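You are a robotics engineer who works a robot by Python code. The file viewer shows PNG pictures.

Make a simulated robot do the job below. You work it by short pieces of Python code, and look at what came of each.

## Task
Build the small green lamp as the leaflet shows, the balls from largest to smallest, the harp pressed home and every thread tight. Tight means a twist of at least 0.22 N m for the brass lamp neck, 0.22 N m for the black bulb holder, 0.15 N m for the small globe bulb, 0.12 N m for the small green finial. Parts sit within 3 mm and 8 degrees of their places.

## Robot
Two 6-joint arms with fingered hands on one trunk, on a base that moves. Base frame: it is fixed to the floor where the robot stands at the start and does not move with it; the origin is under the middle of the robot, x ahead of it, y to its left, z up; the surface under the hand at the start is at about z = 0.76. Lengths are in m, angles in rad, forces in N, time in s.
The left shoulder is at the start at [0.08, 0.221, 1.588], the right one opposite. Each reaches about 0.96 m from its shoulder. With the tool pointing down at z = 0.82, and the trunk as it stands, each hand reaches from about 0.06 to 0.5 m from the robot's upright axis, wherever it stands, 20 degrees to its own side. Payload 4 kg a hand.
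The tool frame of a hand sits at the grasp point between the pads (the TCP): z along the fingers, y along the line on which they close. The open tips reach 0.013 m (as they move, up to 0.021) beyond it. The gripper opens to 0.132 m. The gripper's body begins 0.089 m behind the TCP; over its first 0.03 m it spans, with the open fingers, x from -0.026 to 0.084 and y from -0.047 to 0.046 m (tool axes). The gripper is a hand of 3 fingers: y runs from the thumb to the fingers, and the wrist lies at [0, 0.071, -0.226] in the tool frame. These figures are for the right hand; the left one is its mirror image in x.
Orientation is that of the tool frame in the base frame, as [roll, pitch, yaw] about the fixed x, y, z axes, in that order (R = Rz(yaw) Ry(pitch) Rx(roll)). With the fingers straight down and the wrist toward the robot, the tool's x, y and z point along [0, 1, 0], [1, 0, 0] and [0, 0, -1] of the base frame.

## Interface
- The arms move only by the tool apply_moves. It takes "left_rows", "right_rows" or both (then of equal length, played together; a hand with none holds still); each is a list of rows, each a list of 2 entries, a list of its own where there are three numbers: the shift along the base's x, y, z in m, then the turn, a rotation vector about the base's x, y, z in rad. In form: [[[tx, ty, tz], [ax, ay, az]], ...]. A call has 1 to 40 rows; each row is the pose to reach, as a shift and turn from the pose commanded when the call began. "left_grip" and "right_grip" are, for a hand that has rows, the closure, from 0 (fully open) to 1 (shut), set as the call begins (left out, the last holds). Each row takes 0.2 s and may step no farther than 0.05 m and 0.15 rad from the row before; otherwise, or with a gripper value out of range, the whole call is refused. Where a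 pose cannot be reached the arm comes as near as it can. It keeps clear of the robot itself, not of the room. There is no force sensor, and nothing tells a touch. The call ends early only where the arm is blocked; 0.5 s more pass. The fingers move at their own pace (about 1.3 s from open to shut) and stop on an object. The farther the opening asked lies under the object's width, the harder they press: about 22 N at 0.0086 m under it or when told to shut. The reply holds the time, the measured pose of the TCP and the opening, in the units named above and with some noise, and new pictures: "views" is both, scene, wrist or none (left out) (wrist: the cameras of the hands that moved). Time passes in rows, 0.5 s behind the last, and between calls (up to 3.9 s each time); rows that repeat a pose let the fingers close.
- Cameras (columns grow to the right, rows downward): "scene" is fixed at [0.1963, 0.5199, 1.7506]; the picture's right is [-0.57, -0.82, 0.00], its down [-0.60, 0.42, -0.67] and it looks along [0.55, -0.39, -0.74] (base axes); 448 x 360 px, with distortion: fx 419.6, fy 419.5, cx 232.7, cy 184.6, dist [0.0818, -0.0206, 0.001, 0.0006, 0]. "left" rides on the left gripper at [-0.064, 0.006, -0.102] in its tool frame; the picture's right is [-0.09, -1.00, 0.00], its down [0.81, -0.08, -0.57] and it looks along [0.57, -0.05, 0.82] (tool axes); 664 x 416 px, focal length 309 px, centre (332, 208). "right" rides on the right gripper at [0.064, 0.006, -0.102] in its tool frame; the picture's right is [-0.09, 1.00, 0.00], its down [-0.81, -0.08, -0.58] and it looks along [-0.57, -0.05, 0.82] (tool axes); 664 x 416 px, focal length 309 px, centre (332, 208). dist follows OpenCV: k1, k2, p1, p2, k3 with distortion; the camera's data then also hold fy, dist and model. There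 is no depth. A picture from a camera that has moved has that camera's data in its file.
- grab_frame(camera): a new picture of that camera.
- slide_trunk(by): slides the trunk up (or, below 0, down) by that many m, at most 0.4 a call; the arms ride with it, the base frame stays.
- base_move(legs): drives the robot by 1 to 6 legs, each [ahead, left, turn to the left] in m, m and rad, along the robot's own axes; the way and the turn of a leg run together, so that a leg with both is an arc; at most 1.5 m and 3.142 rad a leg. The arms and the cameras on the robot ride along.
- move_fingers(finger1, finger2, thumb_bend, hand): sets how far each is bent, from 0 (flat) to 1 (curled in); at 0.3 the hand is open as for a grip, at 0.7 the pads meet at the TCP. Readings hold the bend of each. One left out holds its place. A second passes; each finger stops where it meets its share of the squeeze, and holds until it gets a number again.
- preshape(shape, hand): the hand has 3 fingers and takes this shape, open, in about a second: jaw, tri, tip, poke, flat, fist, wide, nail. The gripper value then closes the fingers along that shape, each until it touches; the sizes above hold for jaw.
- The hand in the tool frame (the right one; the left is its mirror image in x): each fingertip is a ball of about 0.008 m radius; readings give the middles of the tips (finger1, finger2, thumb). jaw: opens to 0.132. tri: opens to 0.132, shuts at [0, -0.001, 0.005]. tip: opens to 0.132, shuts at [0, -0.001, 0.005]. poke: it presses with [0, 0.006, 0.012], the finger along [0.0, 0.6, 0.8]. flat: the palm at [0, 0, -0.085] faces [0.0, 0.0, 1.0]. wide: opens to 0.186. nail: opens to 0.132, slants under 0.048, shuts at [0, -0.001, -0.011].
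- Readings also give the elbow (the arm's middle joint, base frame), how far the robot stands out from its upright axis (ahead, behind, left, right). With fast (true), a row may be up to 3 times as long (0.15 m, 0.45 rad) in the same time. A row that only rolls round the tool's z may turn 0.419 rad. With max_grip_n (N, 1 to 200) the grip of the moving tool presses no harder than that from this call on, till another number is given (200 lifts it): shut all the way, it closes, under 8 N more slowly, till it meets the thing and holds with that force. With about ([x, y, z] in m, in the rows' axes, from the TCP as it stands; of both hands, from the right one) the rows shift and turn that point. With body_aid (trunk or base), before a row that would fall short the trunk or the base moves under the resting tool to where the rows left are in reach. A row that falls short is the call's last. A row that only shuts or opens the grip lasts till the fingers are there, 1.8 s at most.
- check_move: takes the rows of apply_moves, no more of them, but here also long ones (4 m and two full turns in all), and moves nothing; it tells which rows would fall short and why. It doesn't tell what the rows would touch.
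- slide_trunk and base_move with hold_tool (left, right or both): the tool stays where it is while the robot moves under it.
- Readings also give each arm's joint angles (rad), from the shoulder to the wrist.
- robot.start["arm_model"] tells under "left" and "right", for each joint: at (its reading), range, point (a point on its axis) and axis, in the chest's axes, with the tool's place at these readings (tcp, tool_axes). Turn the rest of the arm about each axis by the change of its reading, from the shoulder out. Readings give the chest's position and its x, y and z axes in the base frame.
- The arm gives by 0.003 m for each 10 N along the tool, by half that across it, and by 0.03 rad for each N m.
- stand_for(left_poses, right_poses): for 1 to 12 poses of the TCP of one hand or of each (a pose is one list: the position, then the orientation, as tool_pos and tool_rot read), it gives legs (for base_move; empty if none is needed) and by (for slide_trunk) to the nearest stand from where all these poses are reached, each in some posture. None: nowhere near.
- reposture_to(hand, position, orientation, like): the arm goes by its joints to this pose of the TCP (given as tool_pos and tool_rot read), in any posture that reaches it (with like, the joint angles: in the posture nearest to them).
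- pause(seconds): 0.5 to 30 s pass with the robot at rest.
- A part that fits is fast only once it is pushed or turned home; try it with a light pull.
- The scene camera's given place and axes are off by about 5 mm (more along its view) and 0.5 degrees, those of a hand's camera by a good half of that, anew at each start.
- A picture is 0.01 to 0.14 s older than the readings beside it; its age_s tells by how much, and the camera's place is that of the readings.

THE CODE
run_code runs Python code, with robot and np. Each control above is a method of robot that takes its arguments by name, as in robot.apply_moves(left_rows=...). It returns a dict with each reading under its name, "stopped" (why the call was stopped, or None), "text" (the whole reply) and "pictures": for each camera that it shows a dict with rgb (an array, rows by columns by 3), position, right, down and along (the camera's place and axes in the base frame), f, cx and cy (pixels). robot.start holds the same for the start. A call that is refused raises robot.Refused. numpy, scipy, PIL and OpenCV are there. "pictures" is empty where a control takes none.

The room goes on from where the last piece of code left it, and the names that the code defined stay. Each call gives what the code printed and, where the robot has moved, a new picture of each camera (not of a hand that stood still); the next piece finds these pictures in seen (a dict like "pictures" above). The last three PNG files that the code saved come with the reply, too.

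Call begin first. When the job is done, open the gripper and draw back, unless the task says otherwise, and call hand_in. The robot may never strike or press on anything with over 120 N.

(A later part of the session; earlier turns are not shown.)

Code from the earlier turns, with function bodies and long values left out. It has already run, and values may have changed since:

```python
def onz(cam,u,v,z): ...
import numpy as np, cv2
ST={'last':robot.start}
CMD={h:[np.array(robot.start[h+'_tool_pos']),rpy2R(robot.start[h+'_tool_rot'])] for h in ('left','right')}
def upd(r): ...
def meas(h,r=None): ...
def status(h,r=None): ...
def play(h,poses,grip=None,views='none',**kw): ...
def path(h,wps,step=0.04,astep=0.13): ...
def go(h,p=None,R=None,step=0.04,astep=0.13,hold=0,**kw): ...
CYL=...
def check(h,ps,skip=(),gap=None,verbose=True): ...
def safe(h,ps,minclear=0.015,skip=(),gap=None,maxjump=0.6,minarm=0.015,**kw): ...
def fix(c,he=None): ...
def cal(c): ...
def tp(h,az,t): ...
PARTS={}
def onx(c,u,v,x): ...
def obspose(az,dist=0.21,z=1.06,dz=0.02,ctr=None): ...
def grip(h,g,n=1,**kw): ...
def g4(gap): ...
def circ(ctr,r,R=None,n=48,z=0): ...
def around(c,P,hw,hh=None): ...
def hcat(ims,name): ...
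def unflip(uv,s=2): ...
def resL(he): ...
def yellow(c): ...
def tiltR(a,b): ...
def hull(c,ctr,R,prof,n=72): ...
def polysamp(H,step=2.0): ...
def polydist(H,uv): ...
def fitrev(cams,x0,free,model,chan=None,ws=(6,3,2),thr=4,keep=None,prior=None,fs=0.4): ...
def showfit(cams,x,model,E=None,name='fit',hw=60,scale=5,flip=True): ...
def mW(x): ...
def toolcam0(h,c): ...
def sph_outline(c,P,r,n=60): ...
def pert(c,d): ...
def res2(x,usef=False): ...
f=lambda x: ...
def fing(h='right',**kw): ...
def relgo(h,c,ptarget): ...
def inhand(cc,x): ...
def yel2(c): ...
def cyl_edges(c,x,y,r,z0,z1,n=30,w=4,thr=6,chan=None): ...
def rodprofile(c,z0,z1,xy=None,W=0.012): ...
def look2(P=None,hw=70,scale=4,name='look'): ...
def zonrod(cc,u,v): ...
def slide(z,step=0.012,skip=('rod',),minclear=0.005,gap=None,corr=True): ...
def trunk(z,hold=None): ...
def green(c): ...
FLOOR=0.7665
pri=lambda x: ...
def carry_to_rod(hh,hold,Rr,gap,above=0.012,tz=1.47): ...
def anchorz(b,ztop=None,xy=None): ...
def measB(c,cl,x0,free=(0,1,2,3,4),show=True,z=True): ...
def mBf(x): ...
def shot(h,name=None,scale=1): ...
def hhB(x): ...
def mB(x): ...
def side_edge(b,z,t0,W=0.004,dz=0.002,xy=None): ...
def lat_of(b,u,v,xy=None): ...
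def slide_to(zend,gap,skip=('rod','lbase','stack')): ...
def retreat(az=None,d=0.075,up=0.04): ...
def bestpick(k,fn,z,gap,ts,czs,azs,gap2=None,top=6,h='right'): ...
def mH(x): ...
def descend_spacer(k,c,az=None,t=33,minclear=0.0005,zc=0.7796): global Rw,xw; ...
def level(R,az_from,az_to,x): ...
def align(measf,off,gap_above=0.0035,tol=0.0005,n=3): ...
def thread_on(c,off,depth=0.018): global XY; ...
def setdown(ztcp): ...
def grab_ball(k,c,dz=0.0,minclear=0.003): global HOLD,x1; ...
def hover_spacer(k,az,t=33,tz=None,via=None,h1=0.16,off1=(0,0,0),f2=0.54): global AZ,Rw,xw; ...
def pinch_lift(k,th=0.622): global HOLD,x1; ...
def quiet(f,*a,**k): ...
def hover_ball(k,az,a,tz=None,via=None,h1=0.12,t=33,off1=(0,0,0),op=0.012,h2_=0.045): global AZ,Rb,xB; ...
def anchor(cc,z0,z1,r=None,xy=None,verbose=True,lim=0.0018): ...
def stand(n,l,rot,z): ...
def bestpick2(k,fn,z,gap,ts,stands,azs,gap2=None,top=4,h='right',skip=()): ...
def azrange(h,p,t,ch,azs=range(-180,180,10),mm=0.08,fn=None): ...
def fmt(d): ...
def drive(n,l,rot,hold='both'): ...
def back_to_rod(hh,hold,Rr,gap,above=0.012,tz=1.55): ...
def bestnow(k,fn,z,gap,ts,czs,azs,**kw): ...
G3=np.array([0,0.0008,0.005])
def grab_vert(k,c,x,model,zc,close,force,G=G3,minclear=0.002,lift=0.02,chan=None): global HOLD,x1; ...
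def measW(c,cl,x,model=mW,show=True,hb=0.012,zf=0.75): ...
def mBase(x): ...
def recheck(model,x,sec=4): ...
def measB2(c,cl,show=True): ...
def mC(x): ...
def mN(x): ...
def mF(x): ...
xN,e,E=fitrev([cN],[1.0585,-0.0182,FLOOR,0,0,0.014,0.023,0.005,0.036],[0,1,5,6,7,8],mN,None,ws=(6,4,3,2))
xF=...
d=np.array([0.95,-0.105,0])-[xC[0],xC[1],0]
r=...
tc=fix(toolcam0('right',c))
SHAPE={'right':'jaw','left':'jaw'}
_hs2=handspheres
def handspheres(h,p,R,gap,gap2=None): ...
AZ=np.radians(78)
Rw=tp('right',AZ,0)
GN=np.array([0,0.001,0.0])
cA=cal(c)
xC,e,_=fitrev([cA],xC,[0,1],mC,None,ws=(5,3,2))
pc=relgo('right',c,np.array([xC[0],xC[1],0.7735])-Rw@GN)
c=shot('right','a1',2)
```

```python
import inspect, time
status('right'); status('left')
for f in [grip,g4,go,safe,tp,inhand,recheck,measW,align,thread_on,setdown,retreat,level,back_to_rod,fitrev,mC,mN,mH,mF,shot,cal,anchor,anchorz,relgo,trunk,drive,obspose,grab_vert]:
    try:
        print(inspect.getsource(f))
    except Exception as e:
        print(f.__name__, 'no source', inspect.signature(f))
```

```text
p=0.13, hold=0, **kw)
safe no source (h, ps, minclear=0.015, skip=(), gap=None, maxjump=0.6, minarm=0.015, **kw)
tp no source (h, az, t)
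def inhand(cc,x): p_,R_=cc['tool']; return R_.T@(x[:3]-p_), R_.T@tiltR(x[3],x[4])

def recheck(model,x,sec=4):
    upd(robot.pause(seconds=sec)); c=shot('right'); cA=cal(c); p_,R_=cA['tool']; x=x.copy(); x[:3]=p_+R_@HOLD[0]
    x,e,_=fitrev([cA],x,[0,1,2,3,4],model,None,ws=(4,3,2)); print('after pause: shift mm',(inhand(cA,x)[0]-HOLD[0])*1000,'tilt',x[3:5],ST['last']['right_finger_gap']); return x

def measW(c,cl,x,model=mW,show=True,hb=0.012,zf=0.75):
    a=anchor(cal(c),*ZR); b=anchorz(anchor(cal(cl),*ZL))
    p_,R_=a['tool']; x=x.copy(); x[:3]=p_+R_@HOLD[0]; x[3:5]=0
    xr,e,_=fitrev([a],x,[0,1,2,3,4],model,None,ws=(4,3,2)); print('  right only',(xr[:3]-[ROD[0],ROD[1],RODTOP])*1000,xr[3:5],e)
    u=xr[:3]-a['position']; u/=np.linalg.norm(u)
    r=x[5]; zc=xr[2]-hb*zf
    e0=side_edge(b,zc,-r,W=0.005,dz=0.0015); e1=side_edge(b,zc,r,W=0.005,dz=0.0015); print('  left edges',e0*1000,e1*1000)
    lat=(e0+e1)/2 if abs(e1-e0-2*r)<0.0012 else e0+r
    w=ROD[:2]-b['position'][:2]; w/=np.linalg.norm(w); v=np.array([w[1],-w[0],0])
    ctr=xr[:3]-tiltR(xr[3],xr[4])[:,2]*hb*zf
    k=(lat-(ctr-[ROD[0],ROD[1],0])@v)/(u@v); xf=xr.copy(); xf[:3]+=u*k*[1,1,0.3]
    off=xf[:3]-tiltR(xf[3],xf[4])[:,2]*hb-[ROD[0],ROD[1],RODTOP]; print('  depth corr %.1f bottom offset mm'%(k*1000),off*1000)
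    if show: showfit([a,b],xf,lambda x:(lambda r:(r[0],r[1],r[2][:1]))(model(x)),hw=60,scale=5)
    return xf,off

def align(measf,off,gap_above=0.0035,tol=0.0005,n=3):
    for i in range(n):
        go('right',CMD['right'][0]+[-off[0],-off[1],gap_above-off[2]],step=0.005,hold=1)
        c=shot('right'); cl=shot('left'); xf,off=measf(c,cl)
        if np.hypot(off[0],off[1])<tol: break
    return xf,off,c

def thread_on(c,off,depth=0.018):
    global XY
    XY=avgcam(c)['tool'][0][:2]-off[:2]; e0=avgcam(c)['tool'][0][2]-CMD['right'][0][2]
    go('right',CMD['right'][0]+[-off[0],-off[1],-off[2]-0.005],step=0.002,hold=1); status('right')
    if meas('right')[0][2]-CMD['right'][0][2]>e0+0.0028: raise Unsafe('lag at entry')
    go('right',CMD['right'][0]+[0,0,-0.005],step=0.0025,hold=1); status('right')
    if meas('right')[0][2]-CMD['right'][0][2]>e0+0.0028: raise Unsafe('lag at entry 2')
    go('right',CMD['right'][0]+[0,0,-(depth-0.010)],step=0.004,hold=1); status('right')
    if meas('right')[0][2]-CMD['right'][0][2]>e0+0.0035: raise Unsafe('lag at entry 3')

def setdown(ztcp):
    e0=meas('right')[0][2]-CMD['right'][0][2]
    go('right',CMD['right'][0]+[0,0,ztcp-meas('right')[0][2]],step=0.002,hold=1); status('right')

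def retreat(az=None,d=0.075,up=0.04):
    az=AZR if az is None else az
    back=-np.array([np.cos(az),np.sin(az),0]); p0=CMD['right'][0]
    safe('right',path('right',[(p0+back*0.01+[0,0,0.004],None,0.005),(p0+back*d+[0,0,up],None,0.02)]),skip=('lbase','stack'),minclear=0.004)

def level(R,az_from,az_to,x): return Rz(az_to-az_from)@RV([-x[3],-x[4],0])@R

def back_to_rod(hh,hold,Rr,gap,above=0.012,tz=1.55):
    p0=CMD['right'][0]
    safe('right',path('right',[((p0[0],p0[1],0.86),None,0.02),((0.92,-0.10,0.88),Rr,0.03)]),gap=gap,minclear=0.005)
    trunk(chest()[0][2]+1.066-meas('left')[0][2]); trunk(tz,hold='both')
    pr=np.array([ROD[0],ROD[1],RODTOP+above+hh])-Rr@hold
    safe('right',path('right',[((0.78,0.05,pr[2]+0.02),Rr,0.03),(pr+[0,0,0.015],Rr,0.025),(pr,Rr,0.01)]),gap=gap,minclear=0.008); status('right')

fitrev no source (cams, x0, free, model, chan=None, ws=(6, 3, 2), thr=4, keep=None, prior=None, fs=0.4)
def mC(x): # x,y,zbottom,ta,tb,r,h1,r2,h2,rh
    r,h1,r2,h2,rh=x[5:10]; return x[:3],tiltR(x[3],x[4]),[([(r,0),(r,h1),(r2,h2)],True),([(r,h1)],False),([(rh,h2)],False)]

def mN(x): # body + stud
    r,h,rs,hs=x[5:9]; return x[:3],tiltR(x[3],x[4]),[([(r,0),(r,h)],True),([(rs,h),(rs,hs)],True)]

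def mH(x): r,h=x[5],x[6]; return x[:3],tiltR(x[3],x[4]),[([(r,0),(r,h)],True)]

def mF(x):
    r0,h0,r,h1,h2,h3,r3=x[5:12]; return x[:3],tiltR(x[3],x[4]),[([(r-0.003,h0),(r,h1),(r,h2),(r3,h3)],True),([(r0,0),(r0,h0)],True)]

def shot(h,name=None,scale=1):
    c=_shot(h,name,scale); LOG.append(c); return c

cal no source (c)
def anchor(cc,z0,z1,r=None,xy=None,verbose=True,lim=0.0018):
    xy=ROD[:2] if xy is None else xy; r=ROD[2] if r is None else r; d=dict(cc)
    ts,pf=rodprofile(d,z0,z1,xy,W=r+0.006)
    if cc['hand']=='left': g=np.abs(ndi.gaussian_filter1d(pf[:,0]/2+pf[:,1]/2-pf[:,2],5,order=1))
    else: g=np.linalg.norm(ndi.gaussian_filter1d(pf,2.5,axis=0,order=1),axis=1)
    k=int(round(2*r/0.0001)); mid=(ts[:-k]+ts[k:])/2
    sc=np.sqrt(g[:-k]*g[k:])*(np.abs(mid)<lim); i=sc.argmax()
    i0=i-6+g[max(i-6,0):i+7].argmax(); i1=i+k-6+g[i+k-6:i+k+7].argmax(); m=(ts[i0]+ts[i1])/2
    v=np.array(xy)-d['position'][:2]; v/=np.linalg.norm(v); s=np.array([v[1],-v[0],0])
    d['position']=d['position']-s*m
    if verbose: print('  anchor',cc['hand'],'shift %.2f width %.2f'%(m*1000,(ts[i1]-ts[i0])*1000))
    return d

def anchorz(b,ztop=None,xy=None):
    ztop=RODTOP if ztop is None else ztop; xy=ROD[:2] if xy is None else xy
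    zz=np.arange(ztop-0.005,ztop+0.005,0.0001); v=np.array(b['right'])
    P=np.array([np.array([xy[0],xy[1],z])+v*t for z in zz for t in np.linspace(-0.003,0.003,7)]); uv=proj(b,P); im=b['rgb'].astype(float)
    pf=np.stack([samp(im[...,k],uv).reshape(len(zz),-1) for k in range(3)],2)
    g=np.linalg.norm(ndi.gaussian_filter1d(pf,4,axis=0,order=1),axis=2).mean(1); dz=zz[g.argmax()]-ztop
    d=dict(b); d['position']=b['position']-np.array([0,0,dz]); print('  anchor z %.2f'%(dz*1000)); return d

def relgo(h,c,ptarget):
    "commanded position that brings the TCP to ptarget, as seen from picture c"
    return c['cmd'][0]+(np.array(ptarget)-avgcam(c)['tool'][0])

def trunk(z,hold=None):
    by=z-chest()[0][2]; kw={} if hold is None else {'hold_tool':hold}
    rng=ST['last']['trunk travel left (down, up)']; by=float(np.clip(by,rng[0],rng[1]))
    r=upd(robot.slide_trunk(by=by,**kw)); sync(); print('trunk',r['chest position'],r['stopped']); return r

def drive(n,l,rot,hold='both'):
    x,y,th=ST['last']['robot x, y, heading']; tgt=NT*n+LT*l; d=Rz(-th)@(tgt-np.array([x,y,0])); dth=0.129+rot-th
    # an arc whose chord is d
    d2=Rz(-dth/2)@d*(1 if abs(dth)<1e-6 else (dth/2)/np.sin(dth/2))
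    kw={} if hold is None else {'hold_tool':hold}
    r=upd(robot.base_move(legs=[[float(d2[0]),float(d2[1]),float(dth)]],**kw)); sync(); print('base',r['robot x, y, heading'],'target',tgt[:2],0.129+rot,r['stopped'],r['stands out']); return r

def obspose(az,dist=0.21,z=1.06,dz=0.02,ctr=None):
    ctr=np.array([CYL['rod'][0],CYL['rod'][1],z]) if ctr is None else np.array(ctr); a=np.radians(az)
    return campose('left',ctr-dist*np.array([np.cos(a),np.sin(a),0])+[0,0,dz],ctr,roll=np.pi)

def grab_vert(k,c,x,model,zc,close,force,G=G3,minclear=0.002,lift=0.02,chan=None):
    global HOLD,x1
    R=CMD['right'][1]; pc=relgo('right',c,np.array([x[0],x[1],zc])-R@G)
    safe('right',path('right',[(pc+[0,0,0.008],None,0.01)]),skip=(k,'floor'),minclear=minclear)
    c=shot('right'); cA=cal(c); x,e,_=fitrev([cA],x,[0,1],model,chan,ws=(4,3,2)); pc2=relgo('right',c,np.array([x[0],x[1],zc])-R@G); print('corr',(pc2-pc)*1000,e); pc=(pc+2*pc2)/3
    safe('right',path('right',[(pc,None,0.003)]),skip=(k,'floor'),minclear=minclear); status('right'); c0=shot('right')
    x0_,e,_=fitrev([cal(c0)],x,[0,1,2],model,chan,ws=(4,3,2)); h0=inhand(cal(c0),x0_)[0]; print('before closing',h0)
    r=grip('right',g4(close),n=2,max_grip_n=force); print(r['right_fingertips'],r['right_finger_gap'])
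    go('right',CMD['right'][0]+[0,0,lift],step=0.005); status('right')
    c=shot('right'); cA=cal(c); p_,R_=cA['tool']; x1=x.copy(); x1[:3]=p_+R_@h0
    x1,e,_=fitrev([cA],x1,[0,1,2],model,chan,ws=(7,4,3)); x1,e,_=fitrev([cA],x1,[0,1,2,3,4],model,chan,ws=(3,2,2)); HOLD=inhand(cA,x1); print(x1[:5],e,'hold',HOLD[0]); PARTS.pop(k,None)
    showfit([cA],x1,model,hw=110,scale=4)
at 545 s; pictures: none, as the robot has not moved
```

```python
status('right'); status('left')
print(CYL); print(PARTS); print(xC,xN,xF)
print({k:v for k,v in ST['last'].items() if k not in('text','pictures')})
c=shot('right','a.png',2)
```

```text
right t 544.5 pos [ 0.9519 -0.1016  0.7661] err [-0.1  0.2  1.2] rerr [ 0.001 -0.006  0.003] gap 0.048 q [0.564, 0.367, 0.0, 1.447, -0.255, -1.155, -2.751] stop None
left t 544.5 pos [0.6192 0.2182 0.8777] err [-0.9 -0.6 -3. ] rerr [0.002 0.001 0.001] gap 0.1317 q [-0.374, 0.054, 0.0, 1.951, 0.374, -0.956, -2.501] stop None
{'rod': [np.float64(0.6984759392954646), np.float64(0.1454836104570443), 0.005, np.float64(1.0580974814960498)], 'lbase': [np.float64(0.6984759392954646), np.float64(0.1454836104570443), 0.0595, 0.7805], 'shade': [0.974, -0.44, 0.097, 0.885], 'tray': [0.88, -0.14, 0.0, 0.76], 'stack': [np.float64(0.6984759392954646), np.float64(0.1454836104570443), 0.035, np.float64(0.9477521927853858)], 'stack3': [np.float64(0.6984759392954646), np.float64(0.1454836104570443), 0.026, np.float64(0.9925838652636756)], 'stack4': [np.float64(0.6984759392954646), np.float64(0.1454836104570443), 0.023, np.float64(1.0338408457519104)]}
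{'cap': [np.float64(0.9511449963269036), np.float64(-0.10176835951235003), 0.0202, 0.781], 'hol': [np.float64(0.9427946758368518), np.float64(-0.017778043044119608), np.float64(0.015895573773500156), np.float64(0.8139438919279653)], 'neck': [1.057, -0.0185, 0.0145, 0.805], 'cupL': [np.float64(0.9450264636843118), np.float64(-0.16949943396475897), 0.012, 0.7865], 'cupR': [np.float64(0.9619594893148822), np.float64(-0.23946037299324174), 0.012, 0.7865], 'fin': [1.0112, -0.0045, 0.0135, 0.808], 'bulb': [np.float64(0.822757045461246), np.float64(-0.23163386446160203), 0.0235, 0.8464999999999999], 'ba0': [np.float64(0.7625511044449023), np.float64(-0.013595585353524883), 0.0048, 0.7775], 'ba1': [np.float64(0.7624949184470471), np.float64(-0.02177194405142812), 0.0048, 0.7775], 'ba2': [np.float64(0.7624387324491919), np.float64(-0.029948302749331353), 0.0048, 0.7775], 'ba3': [np.float64(0.7623825464513366), np.float64(-0.03812466144723459), 0.0048, 0.7775], 'ba4': [np.float64(0.7623263604534815), np.float64(-0.04630102014513783), 0.0048, 0.7775], 'bb0': [np.float64(0.7122807731761523), np.float64(-0.01094924792248935), 0.0048, 0.7775], 'bb1': [np.float64(0.7125801327942484), np.float64(-0.01983516300192772), 0.0048, 0.7775], 'bb2': [np.float64(0.7128794924123443), np.float64(-0.028721078081366088), 0.0048, 0.7775], 'bb3': [np.float64(0.7131788520304403), np.float64(-0.03760699316080446), 0.0048, 0.7775], 'bb4': [np.float64(0.7134782116485362), np.float64(-0.046492908240242825), 0.0048, 0.7775], 'harpA': [np.float64(0.7686906144741701), np.float64(-0.22938735839305466), 0.007, 0.895], 'harpB': [np.float64(0.6974846918029555), np.float64(-0.22740865209190927), 0.007, 0.895], 'harpW0': [np.float64(0.7580097260734879), np.float64(-0.23109055244788285), 0.007, 0.91, 0.88], 'harpW1':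 [np.float64(0.7459047192193814), np.float64(-0.23075417237668813), 0.007, 0.91, 0.88], 'harpW2': [np.float64(0.7202705870577442), np.float64(-0.2300418381082758), 0.007, 0.91, 0.88], 'harpW3': [np.float64(0.7081655802036376), np.float64(-0.2297054580370811), 0.007, 0.91, 0.88], 'harpC': [np.float64(0.732606814222463), np.float64(-0.23054721369029), 0.014, np.float64(0.9185847913752928), 0.895]}
[ 0.9509 -0.1016  0.7665  0.      0.      0.0201  0.0082  0.0139  0.0134  0.0068] [ 1.056  -0.0186  0.7665  0.      0.      0.0138  0.0231  0.0032  0.0384] [ 1.0109 -0.0043  0.7665  0.      0.      0.0105  0.012   0.0131  0.0152  0.0331  0.0373  0.005 ]
{'stopped': None, 't': 544.5, 'left_tool_pos': [0.6192, 0.2182, 0.8777], 'left_tool_rot': [-3.036, -0.865, -0.925], 'left_finger_gap': 0.1317, 'left_shape': 'jaw', 'left_bend': [0.3, 0.3, 0.3], 'left_fingertips': [[-0.0119, 0.0737, 0.0046], [0.0127, 0.0744, 0.005], [-0.0008, -0.0751, 0.0035]], 'left_joint angles': [-0.374, 0.054, 0.0, 1.951, 0.374, -0.956, -2.501], 'left_elbow': [0.1369, 0.1799, 0.9101], 'right_tool_pos': [0.9519, -0.1016, 0.7661], 'right_tool_rot': [-3.136, 0.002, -1.777], 'right_finger_gap': 0.048, 'right_shape': 'nail', 'right_bend': [0.59, 0.59, 0.48], 'right_fingertips': [[0.0121, 0.0321, -0.0094], [-0.0123, 0.0323, -0.0107], [0.0001, -0.0329, -0.0117]], 'right_joint angles': [0.564, 0.367, 0.0, 1.447, -0.255, -1.155, -2.751], 'right_elbow': [0.5437, -0.1443, 0.9435], 'trunk travel left (down, up)': [-0.535, 0.305], 'robot x, y, heading': [0.1672, -0.0606, 0.73], 'stands out': [0.615, 0.29, 0.312, 0.625], 'chest position': [0.1718, -0.0566, 1.2836], 'chest axes': [[0.7476, 0.6642, -0.0022], [-0.6642, 0.7476, 0.001], [0.0023, 0.0007, 1.0]], 'arm_model': {'left': {'at': [0.71367, 0.57317, 0.0, 0.85434, -0.46862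, -1.95006, -0.77161], 'range': [[-1.8675, 1.8675], [-1.15192, 2.16421], [0.0, 0.0], [0.03491, 2.56563], [-2.86234, 2.86234], [-2.00713, 2.00713], [-3.00197, 3.00197]], 'point': [[0.0747, 0.2197, 0.1041], [0.0751, 0.2197, 0.0005], [0.1215, 0.2597, -0.0938], [0.2538, 0.3739, -0.2933], [0.3317, 0.4413, -0.3462], [0.5059, 0.592, -0.3788], [0.4611, 0.5921, -0.4326]], 'axis': [[-0.0031, -0.0007, 1.0], [0.6547, -0.7559, 0.0015], [0.0, 0.0, 0.0], [0.6547, -0.7559, 0.0015], [-0.7486, -0.648, 0.14], [0.5367, -0.7163, -0.4459], [0.6388, -0.0003, 0.7694]], 'slides': [False, False, False, False, False, False, False], 'tcp': [0.4363, 0.5922, -0.6047], 'tool_axes': [[-0.0003, 1.0, 0.0006], [1.0, 0.0003, 0.0052], [0.0052, 0.0006, -1.0]]}, 'right': {'at': [0.18815, 0.69516, 0.0, 0.64106, -0.13352, -2.02109, -0.20351], 'range': [[-1.8675, 1.8675], [-1.15192, 2.16421], [0.0, 0.0], [0.03491, 2.56563], [-2.86234, 2.86234], [-2.00713, 2.00713], [-3.00197, 3.00197]], 'point': [[0.0747, -0.222, 0.1038], [0.0751, -0.2219, 0.0002], [0.1461, -0.2353, -0.086], [0.3404, -0.2721, -0.2627], [0.4365, -0.2903, -0.3247], [0.6589, -0.3326, -0.3781], [0.6141, -0.3325, -0.432]], 'axis': [[0.0031, 0.0007, -1.0], [-0.187, -0.9824, -0.0013], [0.0, 0.0, 0.0], [-0.187, -0.9824, -0.0013], [0.9562, -0.1817, -0.2296], [-0.1553, -0.9795, 0.1283], [-0.6396, 0.0007, -0.7687]], 'slides': [False, False, False, False, False, False, False], 'tcp': [0.5891, -0.3323, -0.604], 'tool_axes': [[-0.0001, 1.0, 0.0009], [1.0, 0.0001, 0.0041], [0.0041, 0.0009, -1.0]]}}, "left joints allow a turn about the tool's z of": [0.175, -1.396], "right joints allow a turn about the tool's z of": [1.92, -0.175]}
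at 545 s; pictures: a.png.png
```

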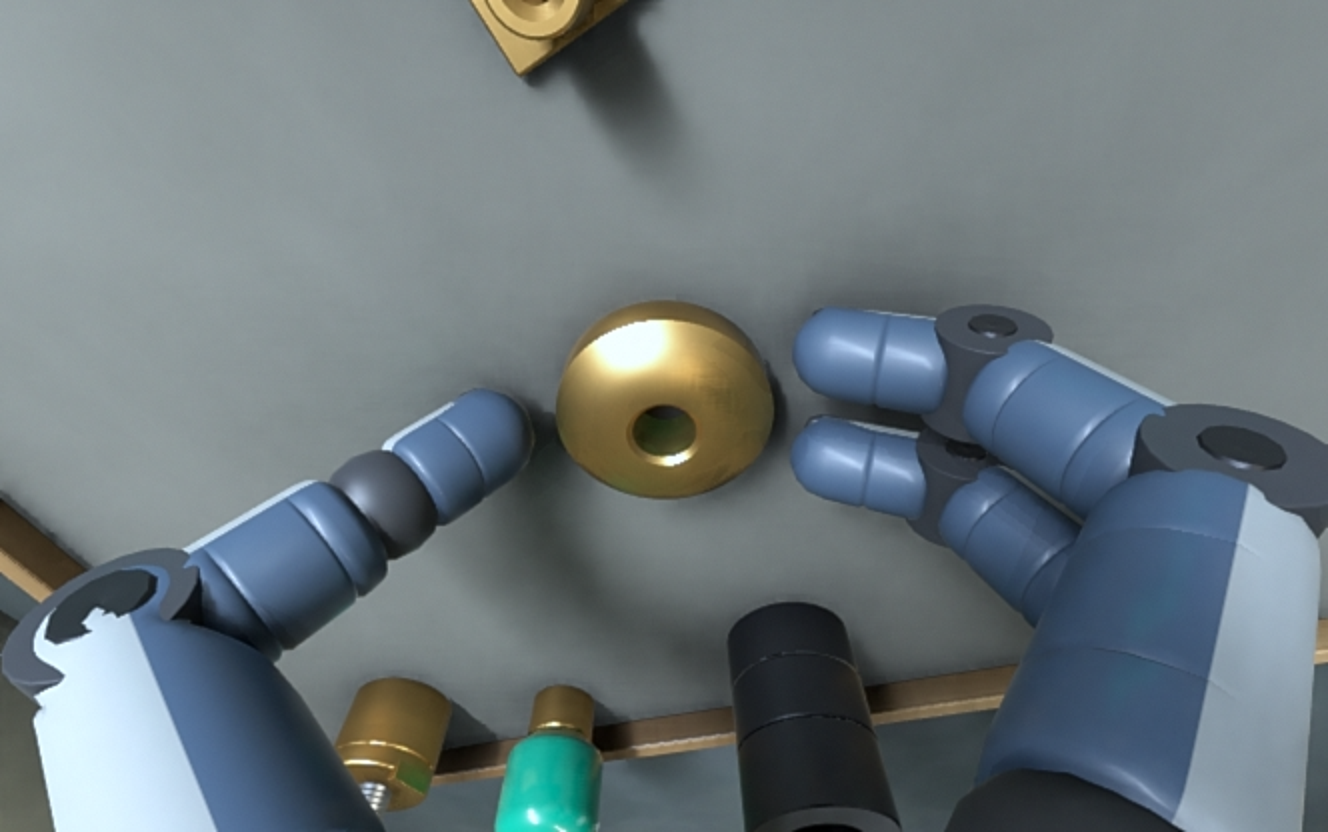

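```python
x0_,e,_=fitrev([cal(c)],xC,[0,1],mC,None,ws=(4,3,2)); h0=inhand(cal(c),x0_)[0]; print('before',x0_[:3],h0,e)
r=grip('right',g4(0.025),n=3,max_grip_n=8); print(r['right_fingertips'],r['right_finger_gap'],r['right_bend']); status('right')
c1=shot('right','a',2)
go('right',CMD['right'][0]+[0,0,0.018],step=0.005); status('right')
c=shot('right'); cA=cal(c); p_,R_=cA['tool']; x1=xC.copy(); x1[:3]=p_+R_@h0
x1,e,_=fitrev([cA],x1,[0,1,2],mC,None,ws=(7,4,3)); x1,e,_=fitrev([cA],x1,[0,1,2,3,4],mC,None,ws=(3,2,2)); HOLD=inhand(cA,x1); print(x1[:5],e,'hold',HOLD[0])
showfit([cA],x1,mC,hw=110,scale=4)
```

```text
before [ 0.9502 -0.1008  0.7665] [ 0.0003  0.001  -0.0009] 0.6656018869852289
[[0.012, 0.0266, -0.0119], [-0.0108, 0.0249, -0.0114], [0.0003, -0.0247, -0.0127]] 0.0359 [0.64, 0.64, 0.48]
right t 545.9 pos [ 0.9515 -0.1019  0.7634] err [-0.5 -0.1 -1.5] rerr [-0.001 -0.004  0.003] gap 0.0359 q [0.564, 0.367, 0.0, 1.445, -0.255, -1.154, -2.749] stop None
right t 547.1 pos [ 0.9537 -0.1031  0.7816] err [ 1.7 -1.3 -1.3] rerr [-0.001 -0.004  0.003] gap 0.0358 q [0.567, 0.375, 0.0, 1.484, -0.25, -1.199, -2.765] stop None
[ 0.9516 -0.1028  0.7841 -0.0002  0.0163] 0.19008786271379563 hold [ 0.0006  0.0014 -0.0029]
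at 547 s; pictures: scene, right, a.png, fit.png
```

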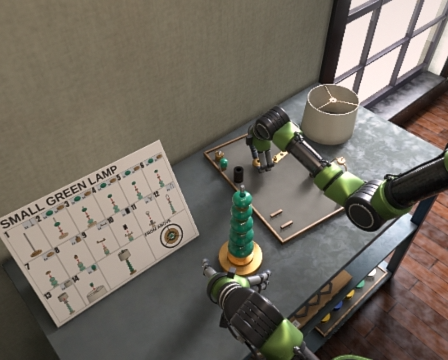

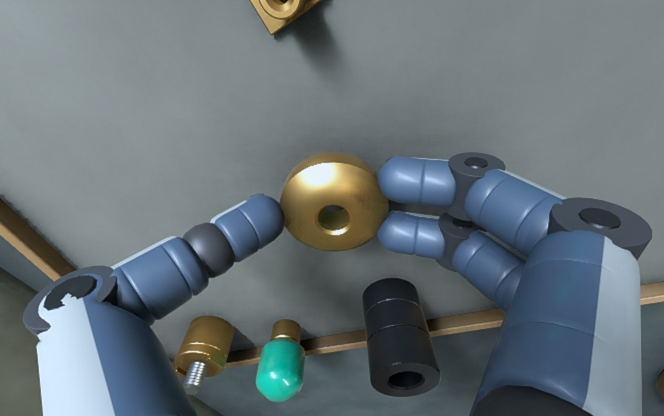

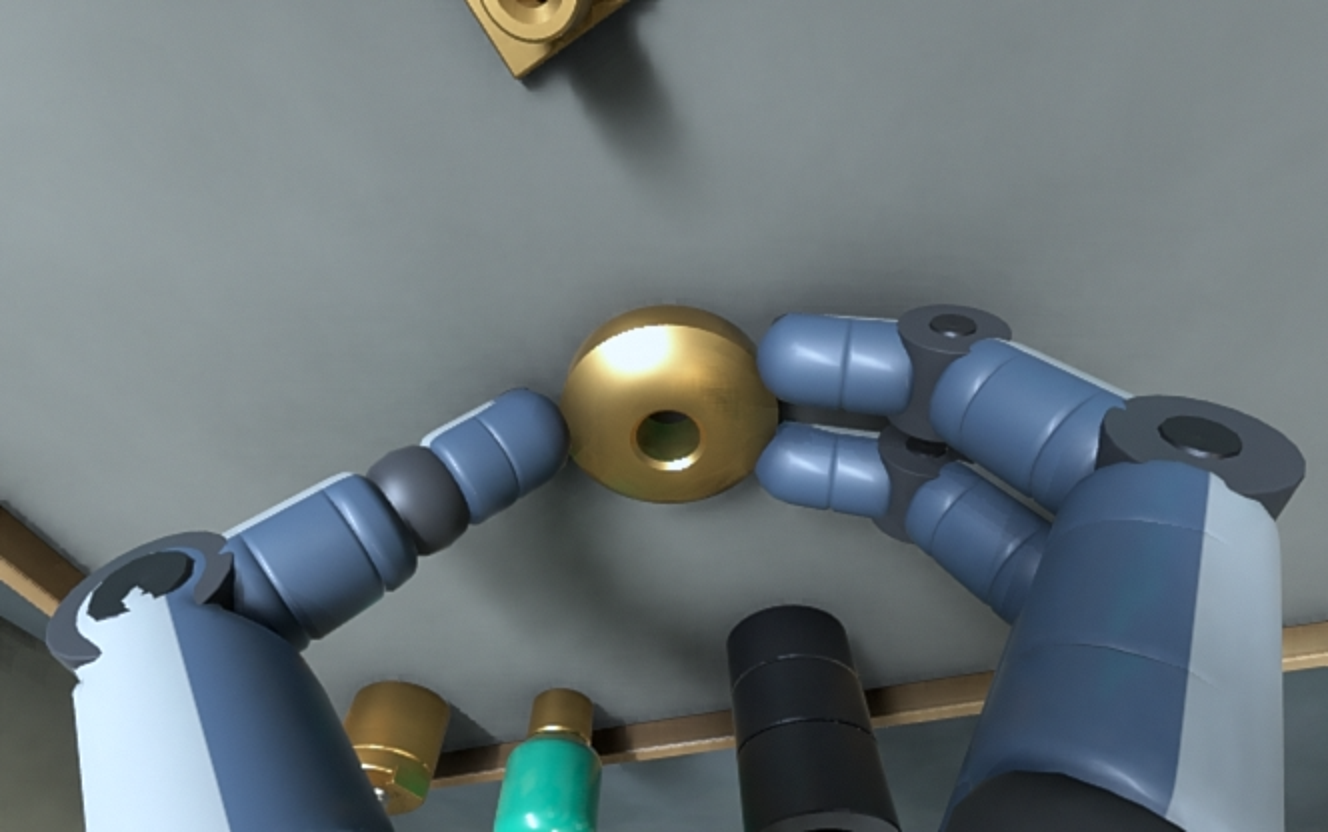

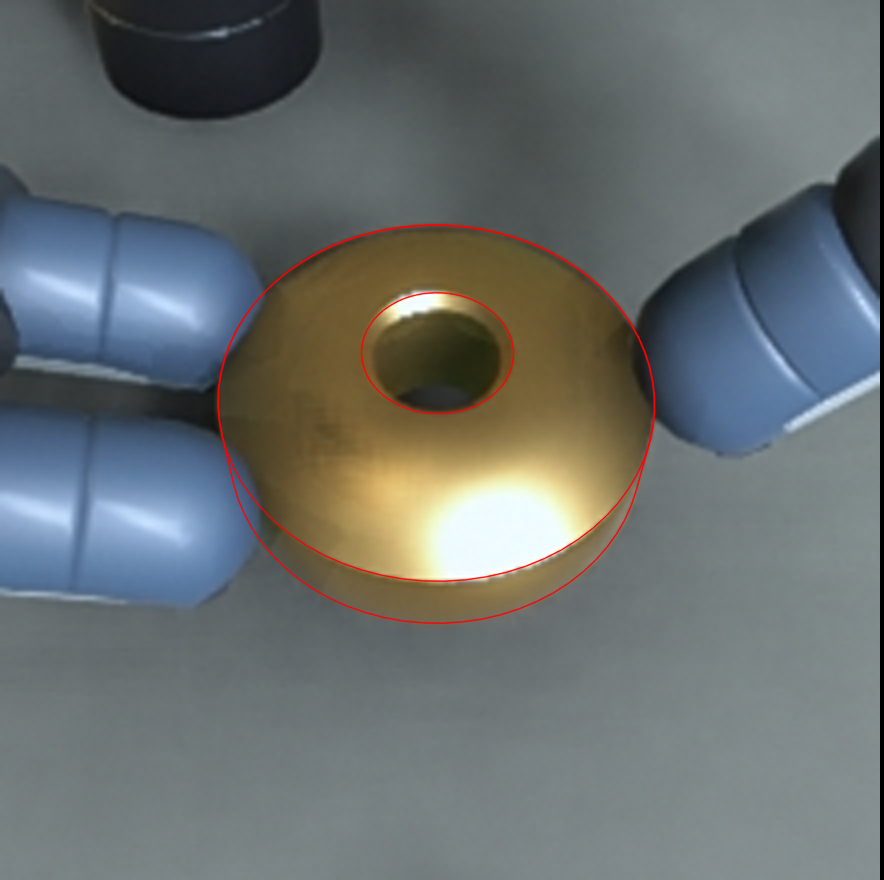

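```python
x1=recheck(mC,x1,5); x1=recheck(mC,x1,6); status('right')
```

```text
after pause: shift mm [-0.0503  0.1605  0.2306] tilt [0.0179 0.0019] 0.0353
after pause: shift mm [ 3.8866  1.093  -0.852 ] tilt [-0.2221  0.0866] 0.0245
right t 558.1 pos [ 0.9538 -0.1032  0.7818] err [ 1.8 -1.4 -1.1] rerr [-0.001 -0.004  0.003] gap 0.0245 q [0.567, 0.375, 0.0, 1.484, -0.25, -1.199, -2.765] stop None
at 558 s; pictures: scene, right
```

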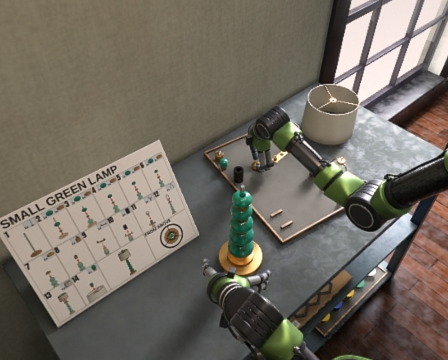

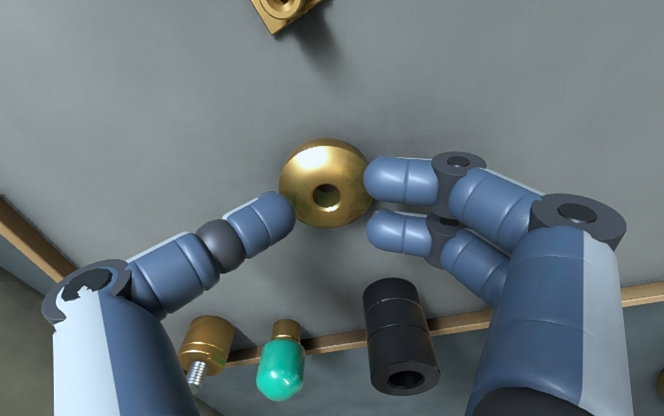

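```python
r=grip('right',g4(0.05),n=2,max_grip_n=5); print(r['right_finger_gap'],r['right_fingertips'])
c=shot('right'); cA=cal(c)
P=onz(cA,327,195,FLOOR+0.0134); print(P)
xC[:2]=P[:2]; xC[2]=FLOOR; xC[3:5]=0
xC,e,_=fitrev([cA],xC,[0,1],mC,None,ws=(6,4,3,2)); print(xC[:3],e)
xH=np.array([PARTS['hol'][0],PARTS['hol'][1],FLOOR,0,0,0.0159,0.0474])
xH,e,_=fitrev([cA],xH,[0,1],mH,None,ws=(6,4,3,2)); print(xH,e)
showfit([cA],xC,mC,hw=90,scale=4,name='f1'); showfit([cA],xH,mH,hw=90,scale=4,name='f2')
PARTS['cap'][:2]=xC[:2]
```

```text
0.0501 [[0.012, 0.0312, -0.0082], [-0.0123, 0.0318, -0.0088], [0.0, -0.0334, -0.0103]]
[ 0.9544 -0.1027  0.7799]
[ 0.955  -0.1017  0.7665] 0.24307040377345857
[ 0.9431 -0.017   0.7665  0.      0.      0.0159  0.0474] 0.22513299598162462
at 559 s; pictures: scene, right, f1.png, f2.png
```

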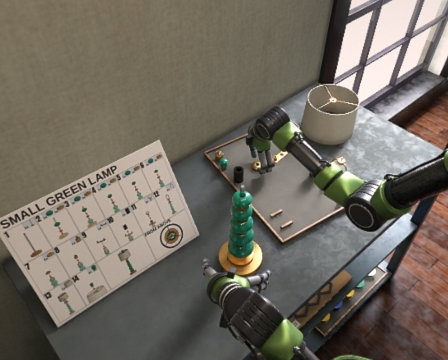

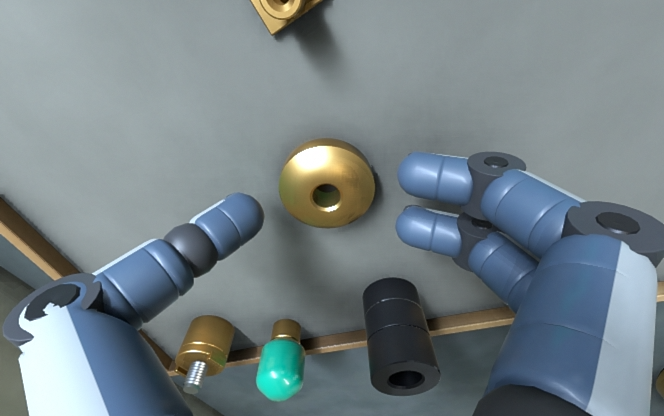

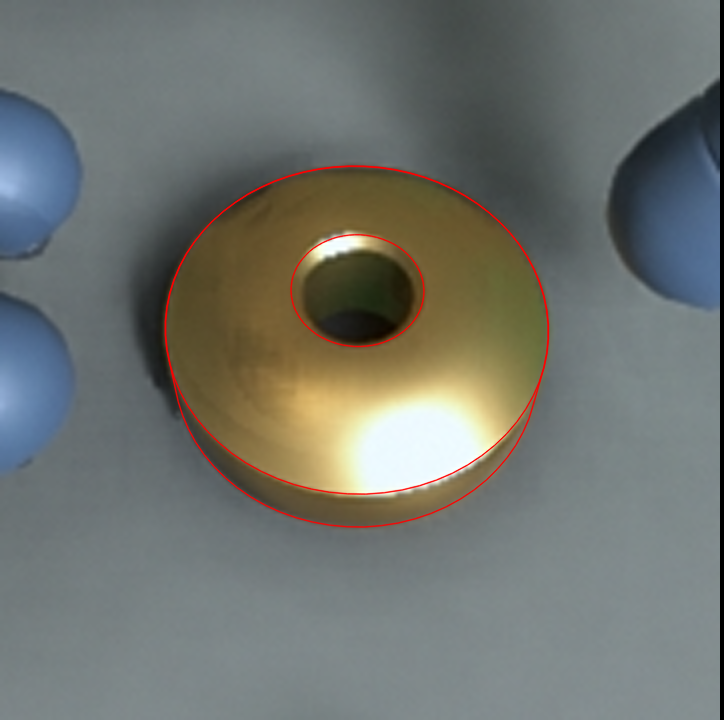

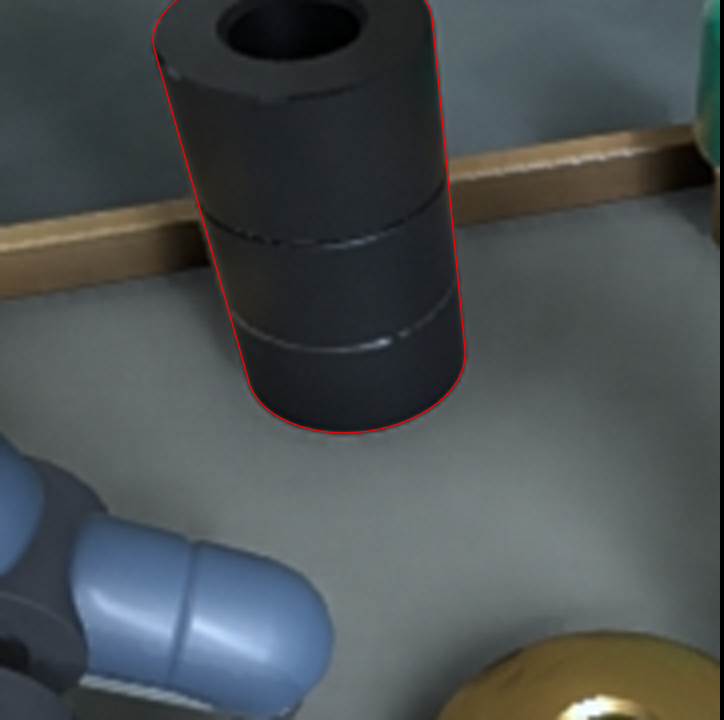

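```python
R=CMD['right'][1]
pc=relgo('right',c,np.array([xC[0],xC[1],0.78])-R@np.array([0.0004,0.0,0])); 
pc[:2]+= [0.0010,-0.0007]   # going down the arm trails less than after a lift
pc[2]=0.7645
print(pc,CMD['right'][0])
safe('right',path('right',[((pc[0],pc[1],0.775),None,0.005),(pc,None,0.003)]),skip=('cap','floor'),minclear=0.002); go('right',hold=1); status('right')
c=shot('right'); cA=cal(c); x0_,e,_=fitrev([cA],xC,[0,1],mC,None,ws=(4,3,2)); print('before',inhand(cA,x0_)[0])
d=xH[:2]-xC[:2]; p0=CMD['right'][0].copy()
pl=path('right',[((p0[0],p0[1],0.780),None,0.008),((p0[0],p0[1],0.824),None,0.015),((p0[0]+d[0],p0[1]+d[1],0.824),None,0.03),((p0[0]+d[0],p0[1]+d[1],0.8115),None,0.005)])
print(len(pl)); print(check('right',pl,skip=('cap','floor','hol'),gap=0.05))
```

```text
[ 0.9551 -0.1012  0.7645] [ 0.952  -0.1018  0.7829]
chk right n=6 ikerr 0.0000 margin 0.25 jump 0.03 clear 0.016 ('thj2', 'table', 5) arms 0.225 ('upper', 'other-f2nailtip', 1) qend [ 0.56  0.39  1.41 -0.26 -1.15 -2.74]
right t 561.4 pos [ 0.9559 -0.1012  0.7656] err [0.8 0.  1.1] rerr [ 0.    -0.009  0.003] gap 0.0497 q [0.565, 0.377, 0.0, 1.433, -0.257, -1.147, -2.749] stop None
before [ 0.0005  0.0016 -0.0006]
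11
chk right n=11 ikerr 0.0000 margin 0.22 jump 0.05 clear 0.019 ('thdist', 'fin', 10) arms 0.192 ('fore', 'other-f2nailtip', 10) qend [ 0.4   0.43  1.47 -0.35 -1.3  -2.61]
(np.float64(1.2435838914057203e-06), np.float64(0.22210540766756992), np.float64(0.05492005888935003), 0.019047539777059877, np.float64(0.19166217888602347))
at 561 s; pictures: scene, right
```

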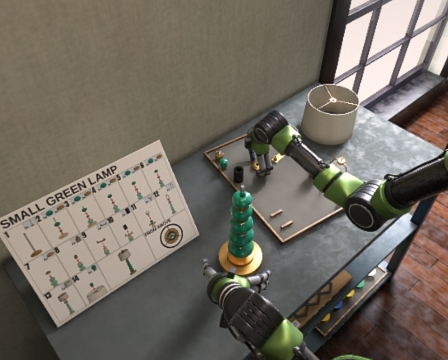

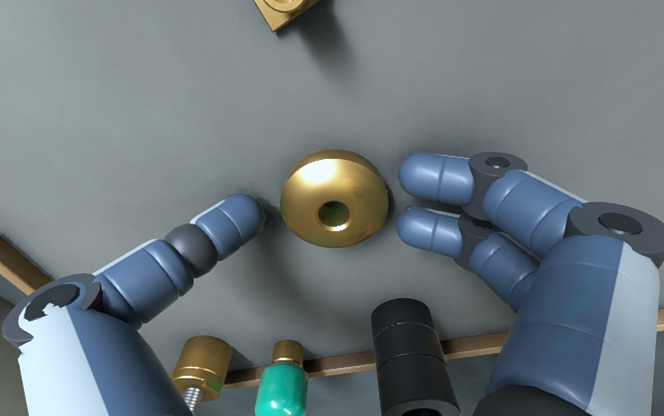

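```python
r=grip('right',g4(0.042),n=1,max_grip_n=6); print(r['right_fingertips']); status('right')
go('right',CMD['right'][0]+[0,0,-0.0025],step=0.0025,hold=1); status('right')
r=grip('right',g4(0.025),n=2,max_grip_n=6); print(r['right_fingertips'],r['right_finger_gap']); status('right')
ptop=meas('right')[0][2]
zb=ptop+(0.8139-FLOOR)   # measured TCP height at which the cap stands on the holder
print('expected TCP on holder',zb)
pl=path('right',[((p0[0],p0[1],0.780),None,0.008),((p0[0],p0[1],0.826),None,0.016),((p0[0]+d[0],p0[1]+d[1],0.826),None,0.03),((p0[0]+d[0],p0[1]+d[1],zb+0.001),None,0.005)])
r=play('right',pl); status('right'); print(r['right_finger_gap'])
c=shot('right','a',2)
```

```text
[[0.0121, 0.0273, -0.0106], [-0.0119, 0.0283, -0.0107], [-0.0001, -0.0269, -0.0131]]
right t 562.5 pos [ 0.9554 -0.102   0.7642] err [ 0.3 -0.8 -0.3] rerr [ 0.001 -0.006  0.002] gap 0.0396 q [0.565, 0.377, 0.0, 1.429, -0.257, -1.147, -2.749] stop None
right t 563.2 pos [ 0.9556 -0.1017  0.7646] err [ 0.5 -0.5  2.6] rerr [-0.    -0.011  0.005] gap 0.042 q [0.564, 0.374, 0.0, 1.433, -0.258, -1.143, -2.747] stop None
[[0.0121, 0.0231, -0.011], [-0.0118, 0.0238, -0.0109], [0.0007, -0.0261, -0.0126]] 0.0342
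right t 564.4 pos [ 0.9562 -0.102   0.7638] err [ 1.1 -0.8  1.8] rerr [-0.    -0.011  0.005] gap 0.0342 q [0.565, 0.375, 0.0, 1.431, -0.258, -1.141, -2.747] stop None
expected TCP on holder 0.8112
right t 567.3 pos [ 0.9425 -0.0167  0.8118] err [-0.7 -0.2 -0.4] rerr [-0.001 -0.003  0.001] gap 0.0335 q [0.401, 0.424, 0.0, 1.499, -0.346, -1.306, -2.627] stop None
0.0335
at 567 s; pictures: scene, right, a.png
```

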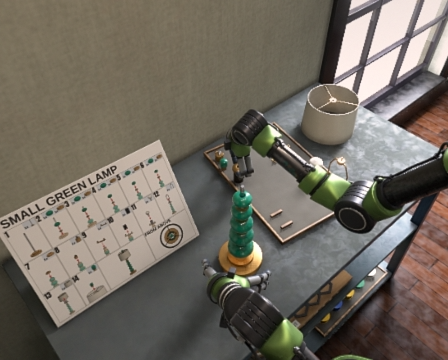

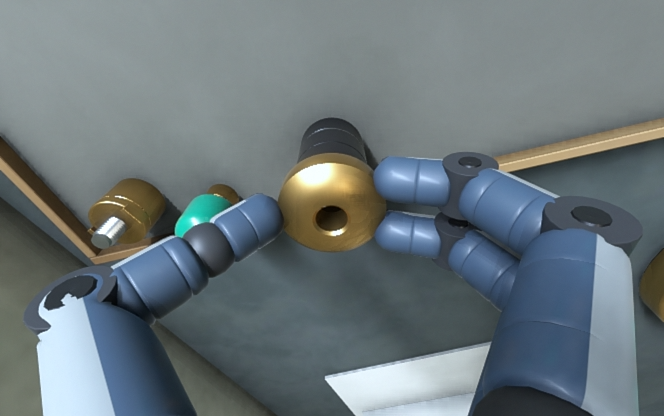

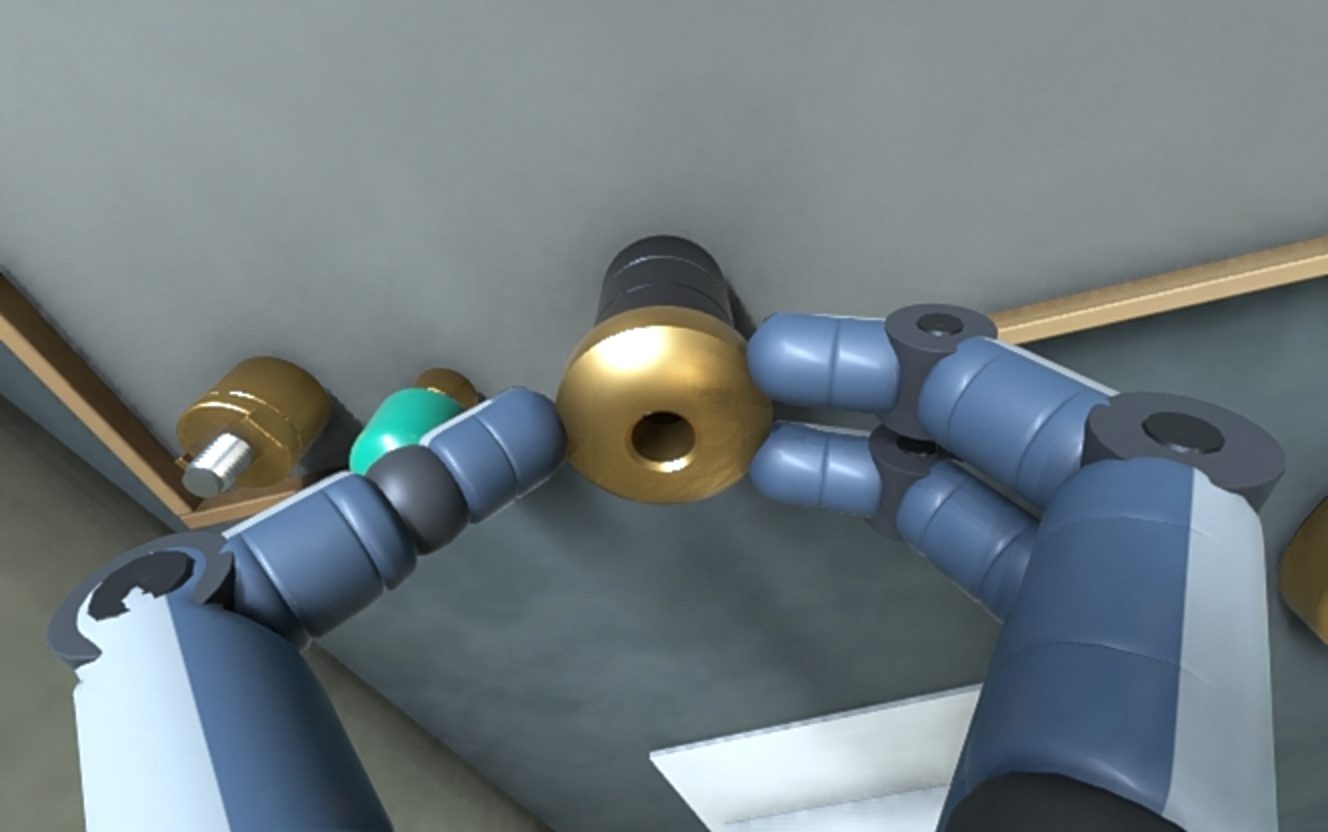

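```python
cA=cal(c); p_,R_=cA['tool']; x1=xC.copy(); x1[:3]=p_+R_@HOLD[0]
x1,e,_=fitrev([cA],x1,[0,1,2],mC,None,ws=(6,4,3)); x1,e,_=fitrev([cA],x1,[0,1,2,3,4],mC,None,ws=(3,2,2)); print(x1[:5],e)
if abs(x1[2]-0.8139)<0.003 and np.hypot(*(x1[:2]-xH[:2]))<0.005:
    r=grip('right',g4(0.055),n=2); print(r['right_finger_gap']); status('right')
    c=shot('right'); cA=cal(c); x1[2]=0.8139; x1[3:5]=0
    x1,e,_=fitrev([cA],x1,[0,1,2],mC,None,ws=(6,4,3)); print(x1[:5],e)
showfit([cA],x1,mC,hw=110,scale=4)
```

```text
[ 0.942  -0.0173  0.8146  0.0031  0.0029] 0.2095723541607981
0.0552
right t 568.7 pos [ 0.9435 -0.017   0.8122] err [ 0.3 -0.5  0. ] rerr [-0.001 -0.003  0.001] gap 0.0552 q [0.401, 0.422, 0.0, 1.497, -0.344, -1.304, -2.625] stop None
[ 0.9421 -0.0174  0.816   0.      0.    ] 0.20664397391988132
at 569 s; pictures: scene, right, fit.png
```

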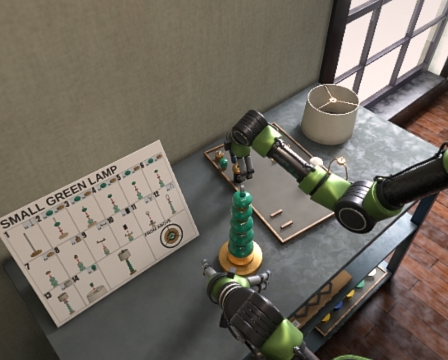

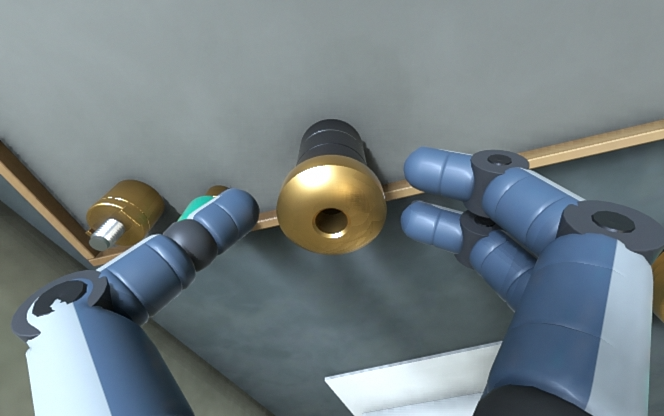

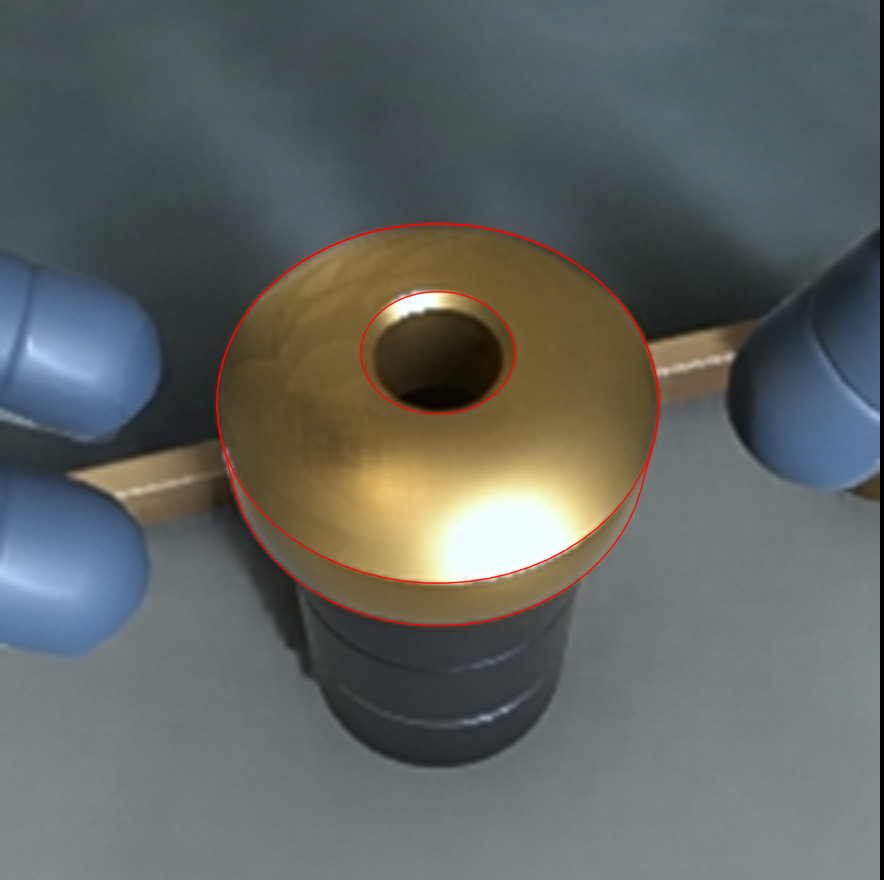

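```python
xC[:3]=[x1[0],x1[1],0.8150]; PARTS['cap']=[xC[0],xC[1],0.0202,0.829,0.814]
safe('right',path('right',[(CMD['right'][0]+[0,0,0.04],None,0.015)]),skip=('cap','hol'),minclear=0.004)
r=upd(robot.preshape(shape='jaw',hand='right')); SHAPE['right']='jaw'
r=grip('right',g4(0.056),n=2,max_grip_n=20); print(r['right_finger_gap'],r['right_fingertips'])
c=shot('right'); cA=cal(c); xC,e,_=fitrev([cA],xC,[0,1],mC,None,ws=(6,4,3)); print(xC[:3],e)
grab_vert('cap',c,xC,mC,xC[2]+0.003,0.02,12,lift=0.004)
```

```text
chk right n=3 ikerr 0.0000 margin 0.35 jump 0.03 clear 0.028 ('thtip', 'fin', 0) arms 0.192 ('fore', 'other-f2nailtip', 0) qend [ 0.4   0.47  1.55 -0.34 -1.4  -2.65]
0.0555 [[0.0122, 0.0362, 0.0054], [-0.0126, 0.0362, 0.0043], [0.0002, -0.0371, 0.0039]]
[ 0.9425 -0.0181  0.815 ] 0.12336067176113374
chk right n=2 ikerr 0.0000 margin 0.36 jump 0.04 clear 0.016 ('thtip', 'hol', 1) arms 0.193 ('fore', 'other-f2nailtip', 1) qend [ 0.4   0.45  1.52 -0.35 -1.35 -2.64]
corr [ 0.7856 -0.0908 -0.3595] 0.12719771230119647
chk right n=3 ikerr 0.0000 margin 0.37 jump 0.03 clear 0.013 ('thtip', 'hol', 2) arms 0.192 ('fore', 'other-f2nailtip', 2) qend [ 0.4   0.44  1.5  -0.35 -1.33 -2.63]
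right t 574.7 pos [ 0.9435 -0.0173  0.8254] err [ 0.4 -0.3  0.9] rerr [-0.001 -0.003  0.001] gap 0.0558 q [0.403, 0.433, 0.0, 1.522, -0.34, -1.335, -2.639] stop None
before closing [-0.0001  0.0012  0.0089]
[[0.0115, 0.024, 0.0054], [-0.0118, 0.0243, 0.0048], [-0.0002, -0.024, 0.0034]] 0.0338
right t 576.5 pos [ 0.944  -0.017   0.8279] err [ 0.9 -0.  -0.6] rerr [-0.001 -0.003  0.001] gap 0.0338 q [0.403, 0.436, 0.0, 1.527, -0.34, -1.342, -2.641] stop None
[ 0.9431 -0.0168  0.8192 -0.003  -0.0199] 0.13822711391376735 hold [-0.0003  0.0013  0.0082]
at 577 s; pictures: scene, right, fit.png
```

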